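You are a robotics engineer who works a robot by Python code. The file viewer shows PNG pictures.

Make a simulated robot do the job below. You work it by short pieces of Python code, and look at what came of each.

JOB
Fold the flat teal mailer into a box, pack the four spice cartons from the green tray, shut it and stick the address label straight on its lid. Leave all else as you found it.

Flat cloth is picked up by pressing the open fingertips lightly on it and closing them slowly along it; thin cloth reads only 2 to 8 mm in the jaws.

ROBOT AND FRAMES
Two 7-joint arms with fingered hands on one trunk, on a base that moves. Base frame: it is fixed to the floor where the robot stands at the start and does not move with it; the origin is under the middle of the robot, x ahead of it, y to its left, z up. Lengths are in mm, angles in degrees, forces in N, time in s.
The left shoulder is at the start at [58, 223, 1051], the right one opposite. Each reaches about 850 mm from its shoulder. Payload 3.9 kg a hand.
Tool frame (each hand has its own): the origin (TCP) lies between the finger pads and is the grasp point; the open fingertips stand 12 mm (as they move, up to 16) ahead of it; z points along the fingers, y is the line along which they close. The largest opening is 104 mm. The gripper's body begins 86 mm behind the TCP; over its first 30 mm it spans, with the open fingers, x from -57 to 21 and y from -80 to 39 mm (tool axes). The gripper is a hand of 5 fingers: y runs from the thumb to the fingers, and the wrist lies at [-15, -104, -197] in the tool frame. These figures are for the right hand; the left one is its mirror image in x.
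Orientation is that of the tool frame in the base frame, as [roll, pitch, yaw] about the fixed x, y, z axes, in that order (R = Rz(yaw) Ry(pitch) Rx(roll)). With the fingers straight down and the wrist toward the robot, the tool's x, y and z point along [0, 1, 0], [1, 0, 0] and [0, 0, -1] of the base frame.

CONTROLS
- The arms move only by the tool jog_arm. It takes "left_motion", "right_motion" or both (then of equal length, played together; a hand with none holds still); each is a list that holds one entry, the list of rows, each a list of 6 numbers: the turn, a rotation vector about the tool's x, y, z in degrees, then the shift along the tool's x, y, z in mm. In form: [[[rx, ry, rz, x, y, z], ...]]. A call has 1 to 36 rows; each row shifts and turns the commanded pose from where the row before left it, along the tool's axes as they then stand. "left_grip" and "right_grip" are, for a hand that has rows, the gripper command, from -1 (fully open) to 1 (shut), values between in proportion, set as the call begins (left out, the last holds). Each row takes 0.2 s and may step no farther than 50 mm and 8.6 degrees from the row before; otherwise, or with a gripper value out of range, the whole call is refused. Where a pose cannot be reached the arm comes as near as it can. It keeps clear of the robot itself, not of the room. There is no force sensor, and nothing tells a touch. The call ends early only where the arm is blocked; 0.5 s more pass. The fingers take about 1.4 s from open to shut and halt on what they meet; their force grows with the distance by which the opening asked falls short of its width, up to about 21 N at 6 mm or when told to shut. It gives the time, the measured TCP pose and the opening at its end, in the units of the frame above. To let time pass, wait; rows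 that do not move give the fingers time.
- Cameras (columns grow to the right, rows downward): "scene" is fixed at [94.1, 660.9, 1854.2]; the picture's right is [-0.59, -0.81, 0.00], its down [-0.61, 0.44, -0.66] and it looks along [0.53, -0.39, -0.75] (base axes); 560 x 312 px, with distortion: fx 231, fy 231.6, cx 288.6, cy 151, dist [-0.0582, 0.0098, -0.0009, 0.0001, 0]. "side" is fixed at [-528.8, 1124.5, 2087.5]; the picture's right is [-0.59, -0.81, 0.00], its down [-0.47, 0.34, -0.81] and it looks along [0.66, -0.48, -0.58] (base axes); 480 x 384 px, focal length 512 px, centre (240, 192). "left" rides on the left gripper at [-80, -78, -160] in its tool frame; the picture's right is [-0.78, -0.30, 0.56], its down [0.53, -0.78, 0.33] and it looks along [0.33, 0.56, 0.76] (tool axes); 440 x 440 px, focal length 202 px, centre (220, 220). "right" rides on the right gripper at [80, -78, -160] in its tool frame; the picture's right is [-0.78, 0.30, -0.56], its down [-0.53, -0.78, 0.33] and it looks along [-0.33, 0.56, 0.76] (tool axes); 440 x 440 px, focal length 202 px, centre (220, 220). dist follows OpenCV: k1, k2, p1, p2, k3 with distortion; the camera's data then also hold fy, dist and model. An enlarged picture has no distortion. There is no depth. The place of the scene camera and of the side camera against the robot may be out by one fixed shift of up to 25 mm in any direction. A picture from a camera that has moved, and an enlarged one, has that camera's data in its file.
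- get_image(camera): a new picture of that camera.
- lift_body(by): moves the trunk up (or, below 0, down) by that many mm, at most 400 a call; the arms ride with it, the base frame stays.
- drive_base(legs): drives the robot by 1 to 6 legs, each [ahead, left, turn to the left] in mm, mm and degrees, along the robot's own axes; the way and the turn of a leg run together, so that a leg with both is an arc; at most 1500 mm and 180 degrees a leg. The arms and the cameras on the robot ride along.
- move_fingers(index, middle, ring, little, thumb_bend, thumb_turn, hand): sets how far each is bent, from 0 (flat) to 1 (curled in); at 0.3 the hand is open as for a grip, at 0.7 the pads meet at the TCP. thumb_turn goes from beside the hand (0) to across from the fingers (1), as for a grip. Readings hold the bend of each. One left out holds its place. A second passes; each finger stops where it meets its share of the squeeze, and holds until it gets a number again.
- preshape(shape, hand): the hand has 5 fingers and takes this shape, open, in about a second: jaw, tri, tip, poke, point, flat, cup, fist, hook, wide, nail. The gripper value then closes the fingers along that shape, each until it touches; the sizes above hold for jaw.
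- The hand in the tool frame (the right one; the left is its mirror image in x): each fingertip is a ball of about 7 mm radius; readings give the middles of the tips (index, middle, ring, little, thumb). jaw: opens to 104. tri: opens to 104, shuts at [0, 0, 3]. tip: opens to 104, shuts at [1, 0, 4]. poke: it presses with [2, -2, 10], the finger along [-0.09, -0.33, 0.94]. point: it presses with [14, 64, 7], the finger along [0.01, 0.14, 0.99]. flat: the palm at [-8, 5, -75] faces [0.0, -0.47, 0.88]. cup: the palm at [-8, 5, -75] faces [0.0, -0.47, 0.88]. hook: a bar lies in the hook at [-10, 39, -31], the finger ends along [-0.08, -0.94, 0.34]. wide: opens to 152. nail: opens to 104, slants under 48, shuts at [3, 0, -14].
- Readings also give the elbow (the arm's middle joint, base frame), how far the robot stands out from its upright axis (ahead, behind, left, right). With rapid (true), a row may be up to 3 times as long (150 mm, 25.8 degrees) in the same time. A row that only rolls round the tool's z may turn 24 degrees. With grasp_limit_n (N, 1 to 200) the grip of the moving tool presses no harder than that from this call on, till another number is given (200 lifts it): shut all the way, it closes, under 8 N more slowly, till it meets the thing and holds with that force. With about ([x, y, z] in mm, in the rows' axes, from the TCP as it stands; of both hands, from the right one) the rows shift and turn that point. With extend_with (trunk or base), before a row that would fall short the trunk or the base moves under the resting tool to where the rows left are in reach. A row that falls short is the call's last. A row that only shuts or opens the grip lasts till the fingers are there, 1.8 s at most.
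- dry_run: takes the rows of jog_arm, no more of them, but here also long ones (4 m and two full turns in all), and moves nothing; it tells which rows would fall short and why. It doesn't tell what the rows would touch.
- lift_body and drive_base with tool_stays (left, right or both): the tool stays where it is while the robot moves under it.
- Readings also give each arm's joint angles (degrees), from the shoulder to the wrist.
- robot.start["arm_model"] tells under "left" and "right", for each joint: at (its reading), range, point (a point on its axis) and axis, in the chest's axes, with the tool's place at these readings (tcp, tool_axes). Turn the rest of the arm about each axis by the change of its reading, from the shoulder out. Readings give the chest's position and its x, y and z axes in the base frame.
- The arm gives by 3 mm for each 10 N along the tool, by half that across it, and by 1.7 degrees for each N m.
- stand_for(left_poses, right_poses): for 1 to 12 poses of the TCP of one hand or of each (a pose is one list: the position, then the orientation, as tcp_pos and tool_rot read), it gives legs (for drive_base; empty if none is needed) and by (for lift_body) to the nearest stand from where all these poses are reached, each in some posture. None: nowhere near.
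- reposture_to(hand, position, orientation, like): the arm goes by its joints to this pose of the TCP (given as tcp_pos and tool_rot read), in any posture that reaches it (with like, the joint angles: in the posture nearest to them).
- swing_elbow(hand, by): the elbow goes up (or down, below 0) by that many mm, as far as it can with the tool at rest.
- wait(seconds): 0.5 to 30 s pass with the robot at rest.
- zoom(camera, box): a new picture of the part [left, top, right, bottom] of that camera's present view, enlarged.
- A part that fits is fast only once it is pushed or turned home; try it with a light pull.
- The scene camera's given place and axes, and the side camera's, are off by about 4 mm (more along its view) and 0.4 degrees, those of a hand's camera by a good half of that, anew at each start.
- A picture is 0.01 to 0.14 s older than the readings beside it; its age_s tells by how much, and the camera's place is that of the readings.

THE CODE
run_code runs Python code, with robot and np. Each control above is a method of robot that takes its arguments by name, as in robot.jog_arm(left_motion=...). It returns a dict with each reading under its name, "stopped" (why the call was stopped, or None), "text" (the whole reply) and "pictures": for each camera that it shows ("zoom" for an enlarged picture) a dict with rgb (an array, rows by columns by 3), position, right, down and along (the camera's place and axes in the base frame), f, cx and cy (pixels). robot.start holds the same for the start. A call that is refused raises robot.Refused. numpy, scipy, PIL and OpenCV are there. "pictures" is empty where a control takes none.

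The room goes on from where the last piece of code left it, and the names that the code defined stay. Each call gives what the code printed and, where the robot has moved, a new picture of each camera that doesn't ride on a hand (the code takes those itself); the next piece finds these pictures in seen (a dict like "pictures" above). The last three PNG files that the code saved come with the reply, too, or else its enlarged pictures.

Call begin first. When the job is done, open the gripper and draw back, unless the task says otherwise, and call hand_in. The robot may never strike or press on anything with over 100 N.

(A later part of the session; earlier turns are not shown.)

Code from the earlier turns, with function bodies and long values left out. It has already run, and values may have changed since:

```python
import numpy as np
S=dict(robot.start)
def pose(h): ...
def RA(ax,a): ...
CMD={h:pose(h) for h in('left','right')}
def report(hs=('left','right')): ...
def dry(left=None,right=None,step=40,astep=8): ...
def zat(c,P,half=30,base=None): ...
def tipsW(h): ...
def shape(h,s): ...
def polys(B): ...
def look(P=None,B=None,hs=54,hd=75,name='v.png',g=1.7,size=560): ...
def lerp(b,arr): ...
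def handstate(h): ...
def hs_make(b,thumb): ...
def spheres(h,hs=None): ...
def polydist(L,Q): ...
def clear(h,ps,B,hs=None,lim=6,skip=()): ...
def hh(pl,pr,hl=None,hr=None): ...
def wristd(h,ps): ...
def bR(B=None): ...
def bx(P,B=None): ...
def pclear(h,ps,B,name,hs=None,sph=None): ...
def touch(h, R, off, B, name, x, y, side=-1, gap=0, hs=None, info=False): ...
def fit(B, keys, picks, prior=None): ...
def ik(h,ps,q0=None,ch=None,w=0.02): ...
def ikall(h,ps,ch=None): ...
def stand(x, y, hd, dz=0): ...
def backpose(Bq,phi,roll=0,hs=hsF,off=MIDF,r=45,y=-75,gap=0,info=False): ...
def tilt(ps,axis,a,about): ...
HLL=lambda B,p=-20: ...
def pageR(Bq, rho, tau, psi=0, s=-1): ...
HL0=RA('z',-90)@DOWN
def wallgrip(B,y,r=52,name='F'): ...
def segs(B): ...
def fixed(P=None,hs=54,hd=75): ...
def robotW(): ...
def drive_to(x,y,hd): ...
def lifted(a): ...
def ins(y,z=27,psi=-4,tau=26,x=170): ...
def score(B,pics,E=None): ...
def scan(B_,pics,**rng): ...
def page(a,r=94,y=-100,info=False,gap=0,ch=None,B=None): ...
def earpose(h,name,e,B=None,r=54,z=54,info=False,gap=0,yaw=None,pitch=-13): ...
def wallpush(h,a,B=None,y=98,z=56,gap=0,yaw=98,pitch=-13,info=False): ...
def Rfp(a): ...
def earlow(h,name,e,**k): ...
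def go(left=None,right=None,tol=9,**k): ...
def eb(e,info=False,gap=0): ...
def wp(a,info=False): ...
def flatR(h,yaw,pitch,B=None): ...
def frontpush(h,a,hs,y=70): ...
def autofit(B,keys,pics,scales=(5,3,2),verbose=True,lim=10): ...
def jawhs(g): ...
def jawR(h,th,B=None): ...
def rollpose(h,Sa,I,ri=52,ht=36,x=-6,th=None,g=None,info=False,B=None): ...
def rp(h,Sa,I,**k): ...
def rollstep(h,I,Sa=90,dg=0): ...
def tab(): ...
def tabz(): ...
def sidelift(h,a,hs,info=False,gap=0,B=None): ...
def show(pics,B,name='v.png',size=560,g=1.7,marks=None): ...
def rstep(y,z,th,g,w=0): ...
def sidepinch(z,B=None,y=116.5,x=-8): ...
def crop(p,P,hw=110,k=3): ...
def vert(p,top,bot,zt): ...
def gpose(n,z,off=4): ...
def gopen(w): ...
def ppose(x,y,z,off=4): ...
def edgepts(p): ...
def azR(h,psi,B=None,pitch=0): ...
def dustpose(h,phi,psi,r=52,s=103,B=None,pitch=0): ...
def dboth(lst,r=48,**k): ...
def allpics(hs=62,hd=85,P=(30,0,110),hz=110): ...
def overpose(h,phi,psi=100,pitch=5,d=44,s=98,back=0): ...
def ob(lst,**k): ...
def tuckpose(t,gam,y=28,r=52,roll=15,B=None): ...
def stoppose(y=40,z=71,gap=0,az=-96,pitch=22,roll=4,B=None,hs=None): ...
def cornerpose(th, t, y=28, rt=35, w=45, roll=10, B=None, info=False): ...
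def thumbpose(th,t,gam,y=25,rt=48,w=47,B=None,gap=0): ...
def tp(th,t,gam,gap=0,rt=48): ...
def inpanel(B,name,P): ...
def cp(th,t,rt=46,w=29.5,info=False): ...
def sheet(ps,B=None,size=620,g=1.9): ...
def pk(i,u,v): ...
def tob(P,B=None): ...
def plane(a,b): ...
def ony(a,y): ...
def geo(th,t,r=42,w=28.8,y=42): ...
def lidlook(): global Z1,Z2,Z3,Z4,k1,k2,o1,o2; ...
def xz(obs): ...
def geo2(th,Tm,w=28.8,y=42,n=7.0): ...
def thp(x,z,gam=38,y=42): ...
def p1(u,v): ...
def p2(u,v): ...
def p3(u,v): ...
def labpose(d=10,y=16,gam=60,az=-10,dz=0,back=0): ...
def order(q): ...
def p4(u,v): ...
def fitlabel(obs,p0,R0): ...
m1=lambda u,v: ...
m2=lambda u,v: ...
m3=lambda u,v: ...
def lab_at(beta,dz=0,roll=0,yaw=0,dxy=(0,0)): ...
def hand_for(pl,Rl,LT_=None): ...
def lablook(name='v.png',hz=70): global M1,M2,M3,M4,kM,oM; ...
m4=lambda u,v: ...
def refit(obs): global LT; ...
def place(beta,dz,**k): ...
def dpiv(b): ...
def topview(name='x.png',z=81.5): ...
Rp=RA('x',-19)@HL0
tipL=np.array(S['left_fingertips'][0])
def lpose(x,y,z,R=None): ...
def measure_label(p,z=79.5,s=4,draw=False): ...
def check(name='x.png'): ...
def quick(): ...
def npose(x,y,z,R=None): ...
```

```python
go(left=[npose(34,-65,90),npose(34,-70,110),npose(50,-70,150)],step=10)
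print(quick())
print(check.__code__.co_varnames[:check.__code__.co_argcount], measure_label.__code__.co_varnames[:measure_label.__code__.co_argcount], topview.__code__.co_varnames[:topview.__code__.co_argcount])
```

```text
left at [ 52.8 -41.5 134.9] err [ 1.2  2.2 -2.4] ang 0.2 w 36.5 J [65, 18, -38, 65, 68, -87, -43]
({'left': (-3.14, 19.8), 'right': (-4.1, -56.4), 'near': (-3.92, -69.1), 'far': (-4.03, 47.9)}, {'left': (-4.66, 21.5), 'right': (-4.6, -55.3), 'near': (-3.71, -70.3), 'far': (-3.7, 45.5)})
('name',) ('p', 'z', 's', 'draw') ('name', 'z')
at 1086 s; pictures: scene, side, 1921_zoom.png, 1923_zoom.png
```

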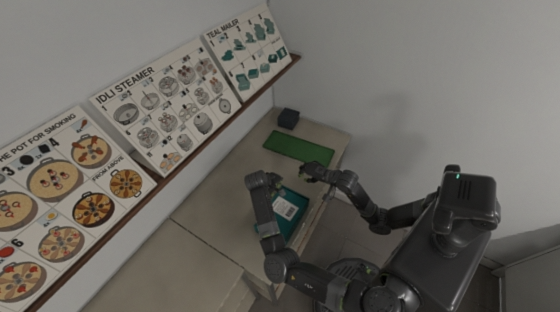

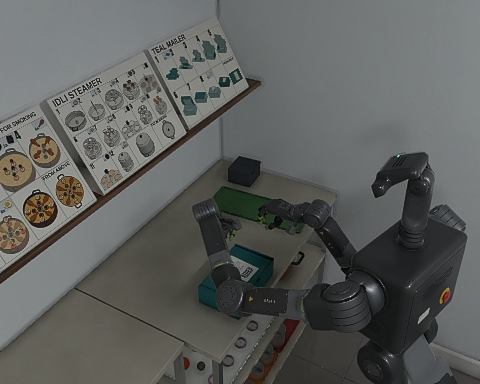

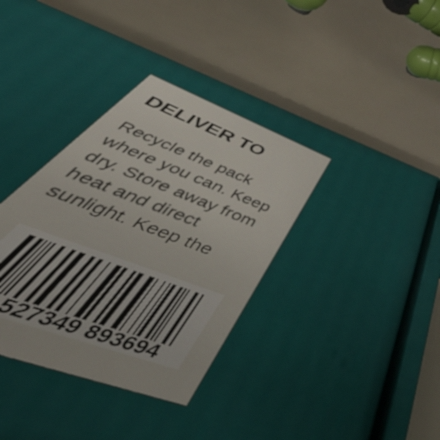

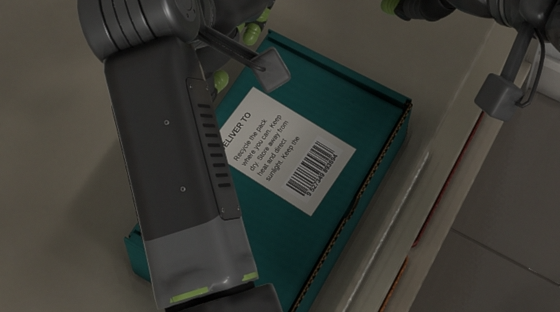

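```python
go(left=[npose(120,-40,190)],step=15)
print(check('x.png'))
```

```text
left at [124.  -12.6 175.3] err [ 2.4  1.1 -2. ] ang 0.1 w 36.5 J [79, 13, -37, 36, 70, -88, -59]
right {'left': (-2.43, 19.5, 19), 'right': (-4.11, -56.4, 34), 'near': (-3.94, -69.0, 13), 'far': (-4.1, 48.0, 19)}
scene {'left': (-4.51, 21.6, 33), 'right': (-4.68, -55.3, 34), 'near': (-3.73, -70.3, 21), 'far': (-3.84, 45.5, 21)}
None
at 1088 s; pictures: scene, side, x.png
```

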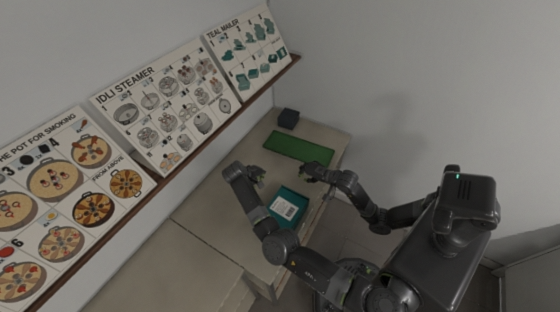

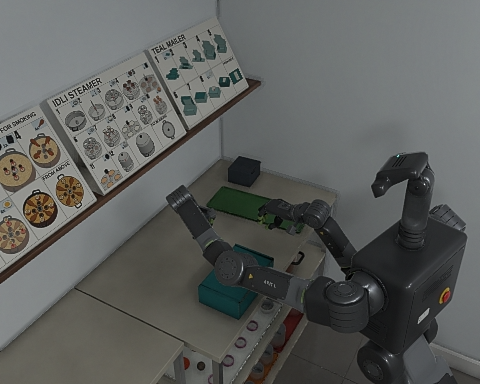

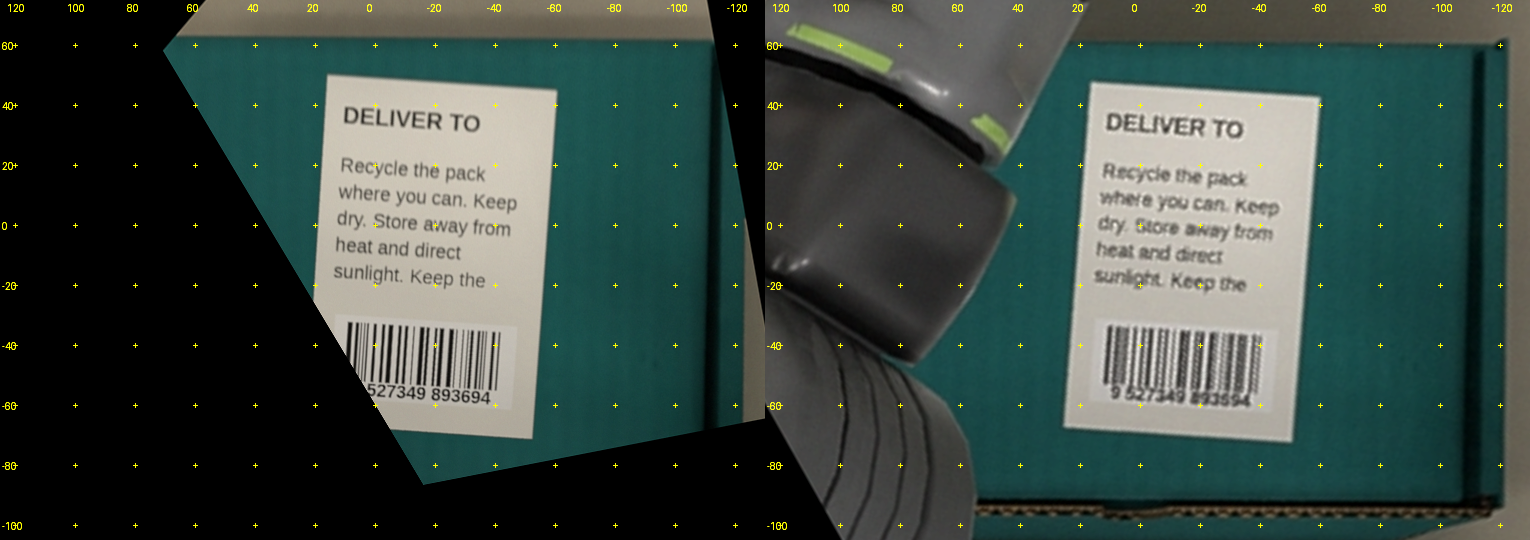

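```python
go(left=[(np.array([40,-10,175.]),Rp)],step=15)
shape('left','jaw'); shape('left','poke')
print(np.round(tipsW('left'),1)); 
p,R=pose('left'); print(R.T@(tipsW('left')[0]-p), tipL)
go(left=[lpose(-12,-17,110)],step=15)
print(np.round(tipsW('left'),1))
```

```text
left at [ 40.9  -8.  173.1] err [ 0.9  2.  -1.9] ang 0.5 w 36.5 J [53, 25, -23, 77, 82, -81, -48]
[[ 39.3 -16.  170.7]
 [ 50.2   9.8 211.4]
 [ 65.2  15.4 220.4]
 [ 78.5  18.6 223.9]
 [ 31.9   4.5 209.7]]
[-1.8  7.   4.9] [-2.1  0.8  3.1]
left at [ -8.  -14.4 110.7] err [ 1.9  0.8 -2. ] ang 0.3 w 0.2 J [41, 27, -24, 88, 80, -75, -47]
[[-10.2 -14.2 106.9]
 [  1.6   4.4 154.6]
 [ 16.6   9.6 161.4]
 [ 29.2  13.8 166.6]
 [-14.4   1.8 148.6]]
at 1095 s; pictures: scene, side
```

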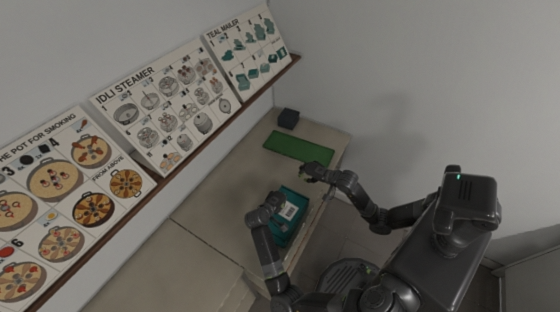

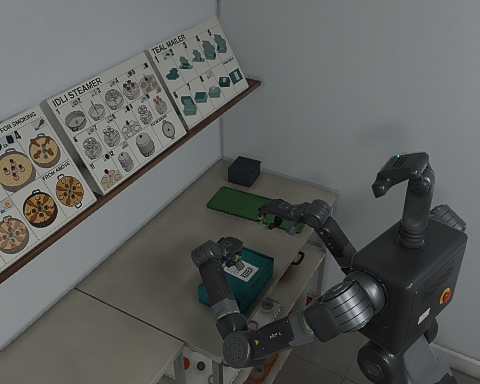

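```python
def ztouch(x): return 83.5+(x+58)*(4.0/96)
def press(x,y,ov=4.0,look=False):
    zt=ztouch(x)+2.5
    go(left=[lpose(x-1,y-1.5,zt+10)],step=20,quiet=True)
    go(left=[lpose(x-1,y-1.5,zt-ov)],step=3,quiet=True)
    t=tipsW('left')[0]
    print('press',x,y,'tip',np.round(t,1),'touch',round(ztouch(x),1), 'stopped',S.get('stopped'))
    if look: zat('right',np.array([-10,-25,80.]),75)
    go(left=[lpose(x-1,y-1.5,zt+10)],step=6,quiet=True)
press(-12,-17,4.5,True)
```

```text
press -12 -17 tip [-11.7 -14.9  84.5] touch 85.4 stopped None
at 1098 s; pictures: scene, side, 1939_zoom.png
```

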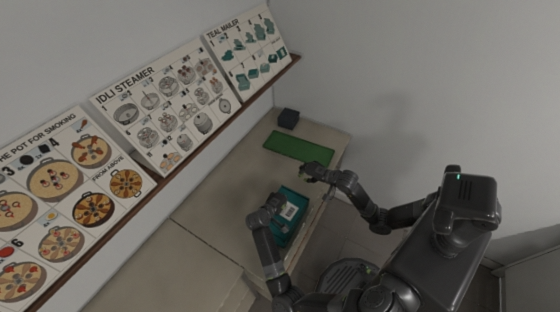

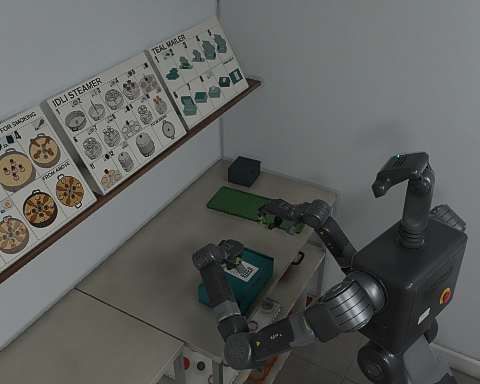

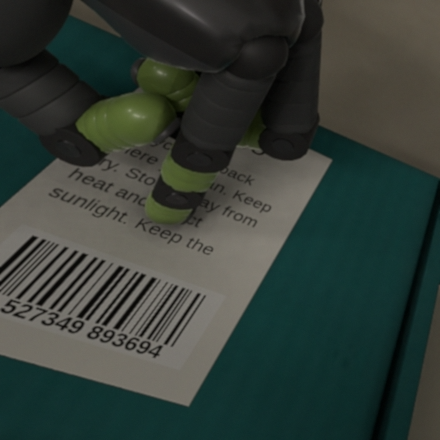

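```python
c=np.array([-12.3,-17.5]); a=np.radians(-3.9)
ex=np.array([np.cos(a),np.sin(a)]); ey=np.array([-np.sin(a),np.cos(a)])
for u,v in [(47,0),(47,28),(0,28),(-47,28),(-47,0),(-47,-28),(0,-28),(47,-28)]:
    q=c+u*ex+v*ey
    press(round(q[0],1),round(q[1],1),4.5,look=(u,v) in[(-47,28),(47,-28)])
go(left=[lpose(30,0,150)],step=15)
```

```text
press 34.6 -20.7 tip [ 34.9 -19.6  85.3] touch 87.4 stopped None
press 36.5 7.2 tip [36.   8.5 85.6] touch 87.4 stopped None
press -10.4 10.4 tip [-11.8   9.9  83.9] touch 85.5 stopped None
press -57.3 13.6 tip [-59.5  14.8  81.8] touch 83.5 stopped None
press -59.2 -14.3 tip [-59.4 -15.5  81.7] touch 83.4 stopped None
press -61.1 -42.2 tip [-62.6 -42.   83.5] touch 83.4 stopped None
press -14.2 -45.4 tip [-13.9 -48.8  84.4] touch 85.3 stopped None
press 32.7 -48.6 tip [ 33.8 -49.8  87.7] touch 87.3 stopped None
left at [ 31.6   0.8 154.9] err [-0.5 -1.   2.2] ang 0.2 w 0.2 J [50, 27, -23, 80, 83, -80, -49]
at 1125 s; pictures: scene, side, 1954_zoom.png, 1968_zoom.png
```

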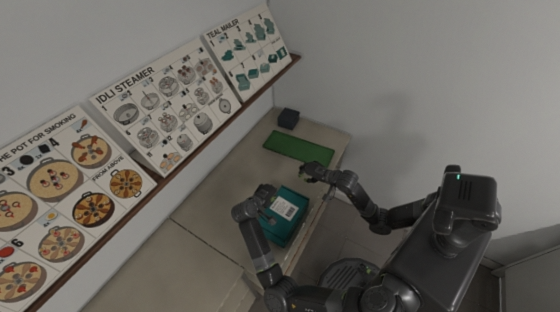

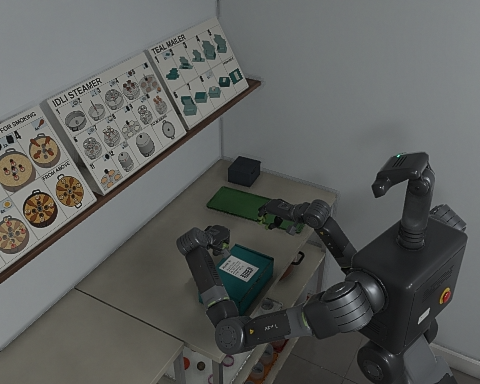

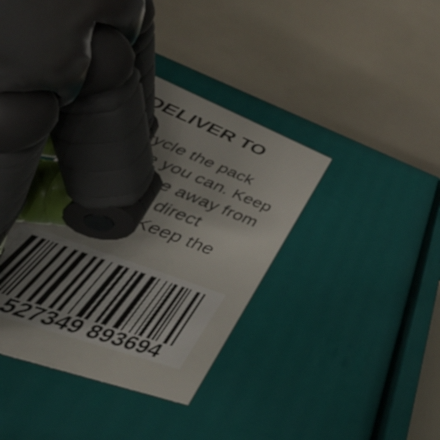

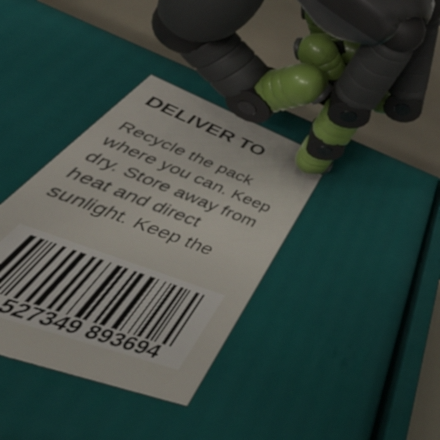

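```python
def probe(x,y,zs):
    go(left=[lpose(x-1,y-1.5,zs[0]+12)],step=20,quiet=True)
    for z in zs:
        go(left=[lpose(x-1,y-1.5,z)],step=3,quiet=True)
        t=tipsW('left')[0]; p,R=pose('left')
        print((x,y),'cmd',z,'tip',np.round(t,1),'tcp err',np.round(p-CMD['left'][0],1),'tip in tool',np.round(R.T@(t-p),1))
    go(left=[lpose(x-1,y-1.5,zs[0]+12)],step=6,quiet=True)
probe(32.7,-46,[90,87,85,83,81.5])
```

```text
(32.7, -46) cmd 90 tip [ 33.4 -48.7  91.3] tcp err [ 1.6 -0.9  0.7] tip in tool [-2.   1.3  2.7]
(32.7, -46) cmd 87 tip [ 32.8 -47.9  89.7] tcp err [ 1.  -0.   2.1] tip in tool [-2.   1.3  2.7]
(32.7, -46) cmd 85 tip [ 33.  -48.3  86.7] tcp err [ 1.2 -0.5  1.1] tip in tool [-2.   1.3  2.7]
(32.7, -46) cmd 83 tip [ 33.1 -48.3  86.6] tcp err [ 1.3 -0.5  3. ] tip in tool [-2.   1.3  2.7]
(32.7, -46) cmd 81.5 tip [ 33.2 -48.6  86.5] tcp err [ 1.4 -0.8  4.4] tip in tool [-2.   1.3  2.7]
at 1131 s; pictures: scene, side
```

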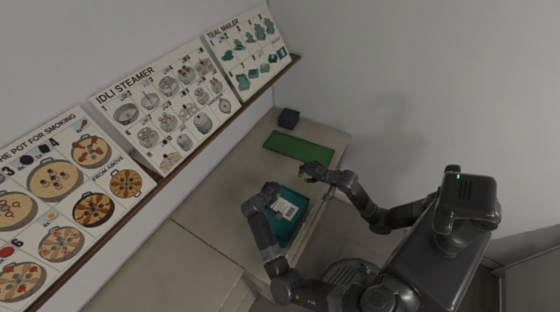

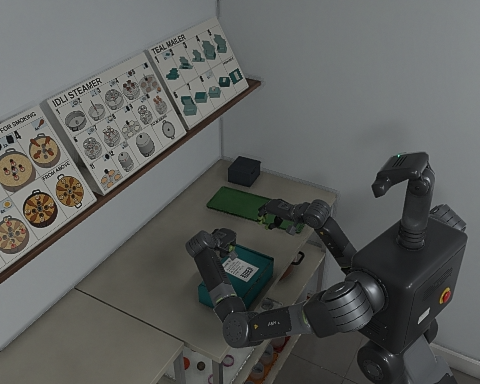

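```python
def apress(x,y):
    z=ztouch(x)+3
    go(left=[lpose(x-1,y,z+10)],step=20,quiet=True)
    go(left=[lpose(x-1,y,z)],step=4,quiet=True)
    hist=[tipsW('left')[0][2]]
    for k in range(6):
        z-=1.7
        go(left=[lpose(x-1,y,z)],step=3,quiet=True)
        hist.append(tipsW('left')[0][2])
        if len(hist)>=3 and hist[-3]-hist[-1]<1.0 and hist[-1]<ztouch(x)+1.5: break
    print((x,y),'cmd',round(z,1),np.round(hist,1))
    go(left=[lpose(x-1,y,ztouch(x)+14)],step=6,quiet=True)
for q in [(36,6),(-12,-17),(-57,12),(-61,-42)]:
    apress(*q)
go(left=[lpose(-30,0,150),lpose(30,40,170)],step=15)
```

```text
(36, 6) cmd 81.9 [90.1 89.6 88.1 85.2 86.2 86. ]
(-12, -17) cmd 81.6 [86.6 86.8 84.3 83.8 84.4]
(-57, 12) cmd 79.7 [86.9 85.  84.1 83.5 83.3]
(-61, -42) cmd 79.6 [87.2 85.2 83.3 82.9 82.7]
left at [ 34.   41.7 174. ] err [ 1.9 -0.1  1.3] ang 0.2 w 0.2 J [50, 32, -20, 81, 87, -83, -50]
at 1154 s; pictures: scene, side
```

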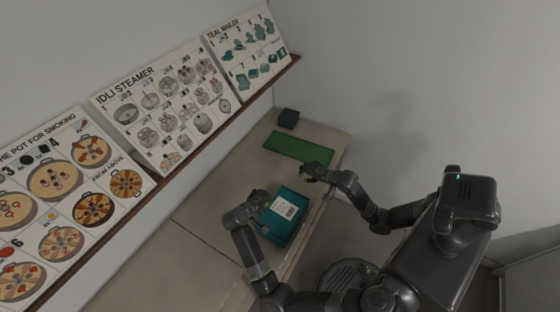

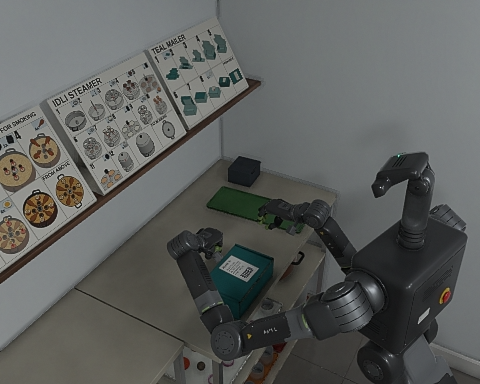

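```python
print(dry(left=[(np.array([10,150,220.]),HL0),(np.array([-20,290,250.]),HL0)]))
go(left=[(np.array([10,150,220.]),HL0),(np.array([-20,290,250.]),HL0)],step=20)
shape('left','jaw')
zat('scene',np.array([-15,0,50.]),30)
zat('side',np.array([-15,0,50.]),55)
robot.zoom(camera='scene',box=[200,0,300,100])
```

```text
every row is in reach
left fingertips at the last pose, as now bent (base frame): [[385.0, 640.0, 1028.0], [393.0, 649.0, 1078.0], [406.0, 658.0, 1086.0], [416.0, 665.0, 1093.0], [380.0, 641.0, 1072.0]]
left at [-19.3 290.8 251.6] err [0.7 0.8 1.6] ang 0.4 w 0.2 J [51, 66, -18, 89, 104, -101, -52]
at 1159 s; pictures: scene, side, 2015_zoom.png, 2017_zoom.png, 2018_zoom.png
```

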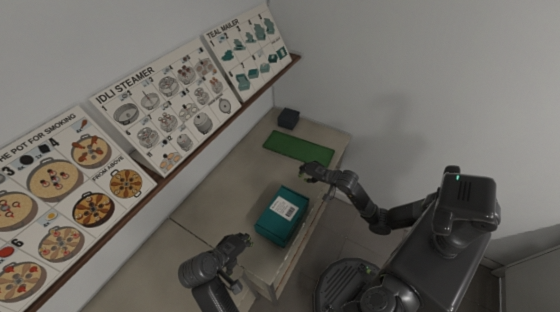

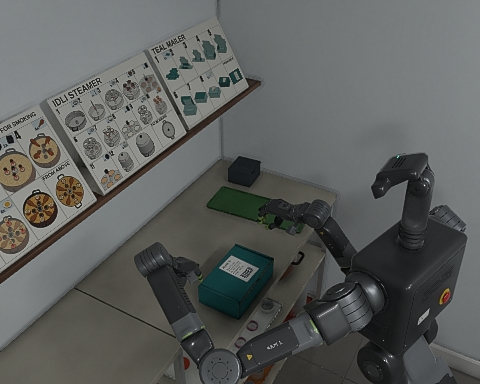

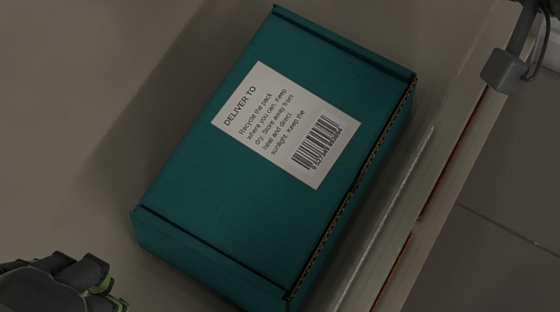

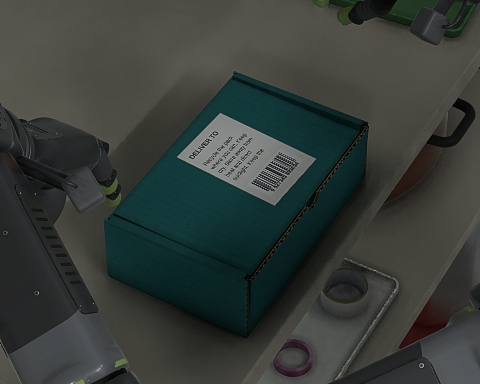

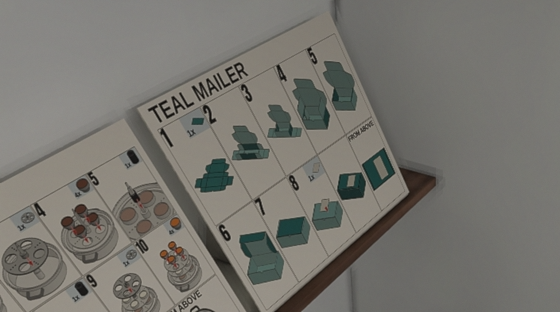

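```python
p,R=CMD['right']
print(p,R)
for d in ([0,0,80],[-20,-40,80],[0,-60,60],[0,-80,100]):
    print(d, dry(right=[(p+np.array(d),R)])[:300])
report(); print(S.keys())
```

```text
[ -46.2 -135.   202.4] [[ 0.1  0.9  0.5]
 [ 1.  -0.1 -0.1]
 [-0.   0.5 -0.9]]
[0, 0, 80] right hand would fall short: row 1, 2 (row 1: the arm would meet the robot's body; short by 35.0 mm and 0.0 degrees; another posture of the arm reaches the last pose; with extend_with the robot looks for a place from which the rows are in reach)
right fingertips at the last pose, as now bent (base f
[-20, -40, 80] right hand would fall short: row 1, 2, 3 (row 1: the arm would meet the robot's body; short by 29.0 mm and 0.0 degrees; another posture of the arm reaches the last pose; with extend_with the robot looks for a place from which the rows are in reach)
right fingertips at the last pose, as now bent (bas
[0, -60, 60] right hand would fall short: row 1, 2, 3 (row 1: the arm would meet the robot's body; short by 28.0 mm and 0.0 degrees; another posture of the arm reaches the last pose; with extend_with the robot looks for a place from which the rows are in reach)
right fingertips at the last pose, as now bent (bas
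[0, -80, 100] right hand would fall short: row 1, 2, 3, 4 (row 1: the arm would meet the robot's body; short by 32.0 mm and 0.0 degrees; another posture of the arm reaches the last pose; with extend_with the robot looks for a place from which the rows are in reach)
right fingertips at the last pose, as now bent (
left at [-19.1 291.1 251.2] err [0.9 1.1 1.2] ang 0.2 w 90.5 J [51, 66, -18, 89, 104, -101, -52]
right at [ -46.8 -134.4  202.7] err [-0.6  0.6  0.3] ang 0.2 w 11.9 J [28, -11, -25, 117, 164, 80, -169]
dict_keys(['stopped', 'text', 'clock', 'left_tcp_pos', 'left_tool_rot', 'left_grip_width', 'left_shape', 'left_bend', 'left_fingertips', 'left_joint angles', 'left_elbow', 'right_tcp_pos', 'right_tool_rot', 'right_grip_width', 'right_shape', 'right_bend', 'right_fingertips', 'right_joint angles', 'right_elbow', 'trunk travel left (down, up)', 'robot x, y, heading', 'stands out', 'chest position', 'chest axes', 'pictures', 'arm_model', "right joints allow a turn about the tool's z of", "left joints allow a turn about the tool's z of", 'left hand out of reach, approached as far as the arm can', 'right hand out of reach, approached as far as the arm can', 'stopped in leg 1'])
at 1161 s; pictures: scene, side
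```

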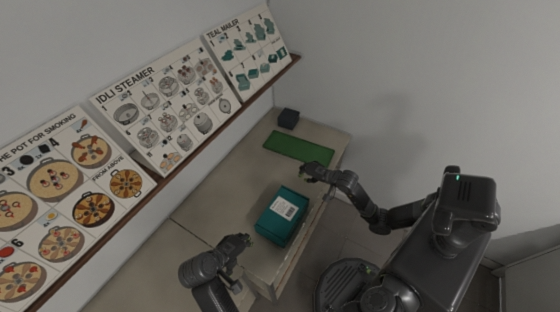

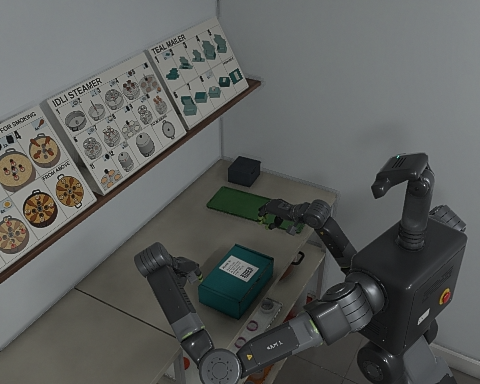

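```python
print(S['trunk travel left (down, up)'])
shape('right','jaw')
r=robot.lift_body(by=100)
print(r['text'][:900])
```

```text
[-275.0, 116.0]
clock: 1165.9
left_tcp_pos: [386.7, 641.5, 1130.7]
left_tool_rot: [179.9, -0.2, 24.5]
left_grip_width: 95.6
left_shape: jaw
left_bend: [0.3, 0.3, 0.3, 0.31, 0.34, 0.97]
left_fingertips: [[-5.6, 58.7, 2.9], [10.6, 58.6, 4.0], [27.4, 59.7, 0.1], [43.7, 57.1, -19.8], [-0.1, -58.9, 2.0]]
left_joint angles: [48.5, 59.2, -12.9, 86.0, 97.6, -106.2, -52.5]
left_elbow: [102.1, 709.4, 1162.6]
right_tcp_pos: [537.0, 243.9, 1098.0]
right_tool_rot: [150.0, 0.6, 106.6]
right_grip_width: 97.5
right_shape: jaw
right_bend: [0.33, 0.3, 0.3, 0.3, 0.34, 0.97]
right_fingertips: [[5.9, 54.1, 4.2], [-11.0, 58.4, 3.9], [-28.2, 60.1, 0.2], [-43.2, 57.2, -18.9], [0.7, -59.6, 2.1]]
right_joint angles: [26.6, -11.8, -24.1, 115.2, 164.3, 78.5, -169.7]
right_elbow: [199.3, 64.6, 982.7]
trunk travel left (down, up): [-375.0, 16.0]
robot x, y, heading: [14.3, 194.2, 6.8]
stands out: [592.0, 314.0, 576.0, 285.0]
chest p
at 1166 s; pictures: scene, side
```

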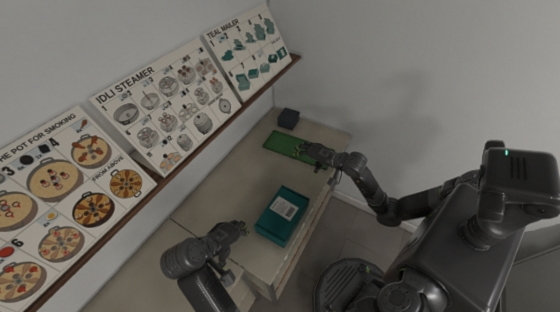

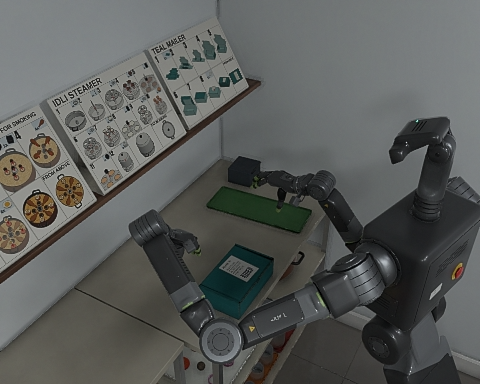

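```python
robot.wait(seconds=5)
from PIL import Image
a=robot.start['pictures']['scene']['rgb']; b=robot.get_image(camera='scene')['pictures']['scene']['rgb']
Image.fromarray(np.hstack([a,b]).astype(np.uint8)).resize((1680,468)).save('cmp.png')
z1=robot.zoom(camera='scene',box=[240,175,330,255])['pictures']['zoom']['rgb']
z2=robot.zoom(camera='side',box=[190,225,290,325])['pictures']['zoom']['rgb']
Image.fromarray(np.clip(z1*1.5,0,255).astype(np.uint8)).save('f1.png')
Image.fromarray(np.clip(z2*1.6,0,255).astype(np.uint8)).save('f2.png')
```

```text
at 1174 s; pictures: scene, side, cmp.png, f1.png, f2.png
```

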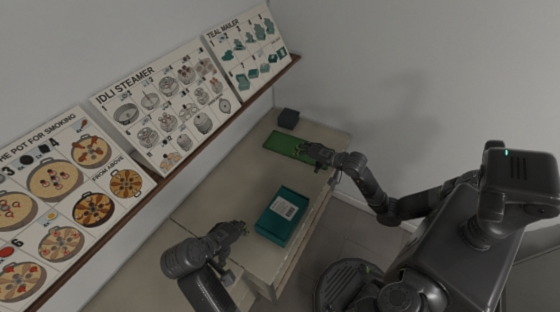

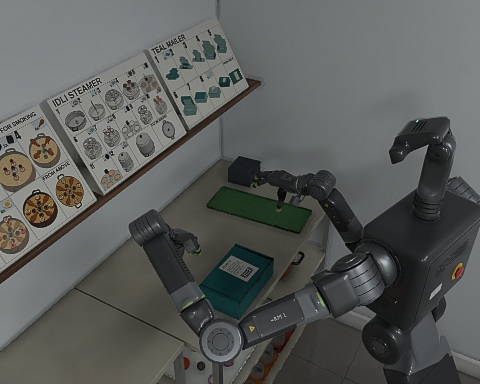

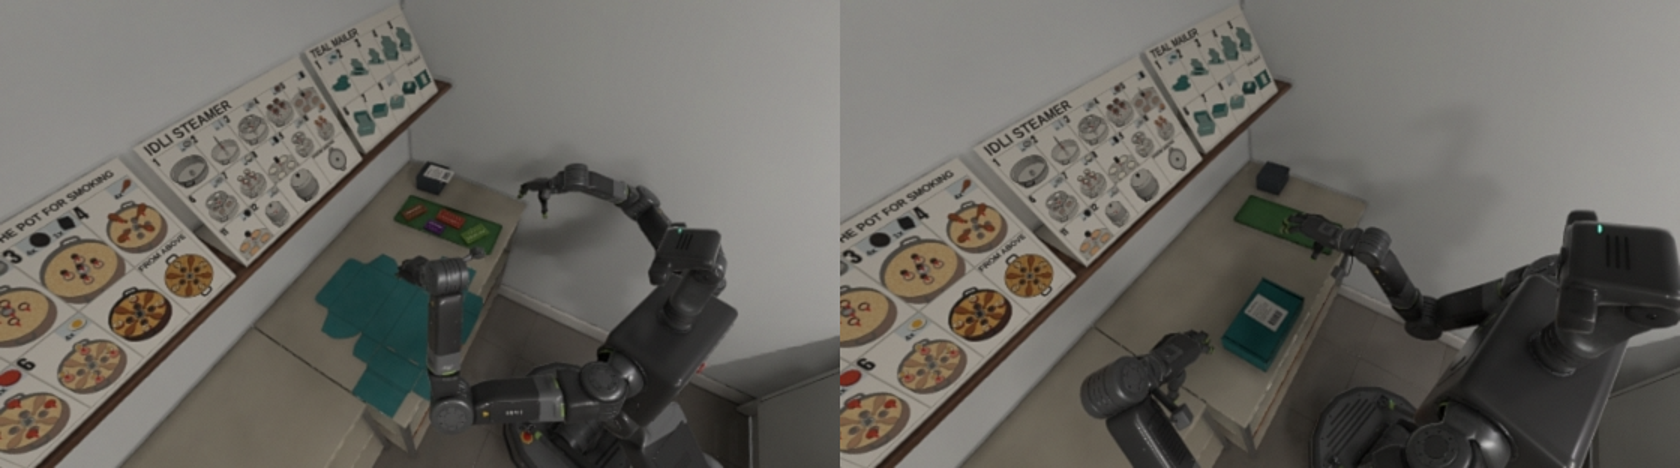

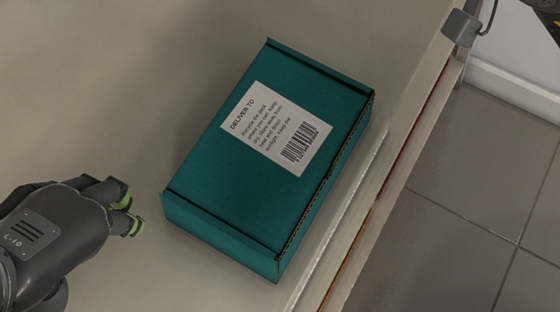

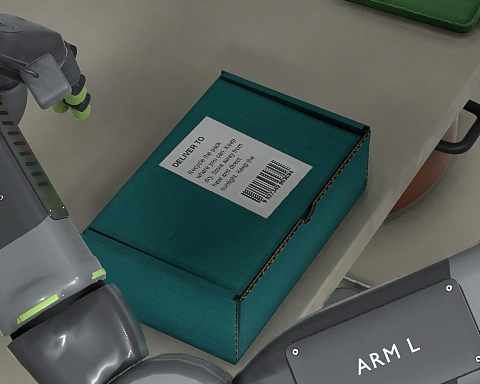

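Request:
hand_in()

```text
Handed in.
```

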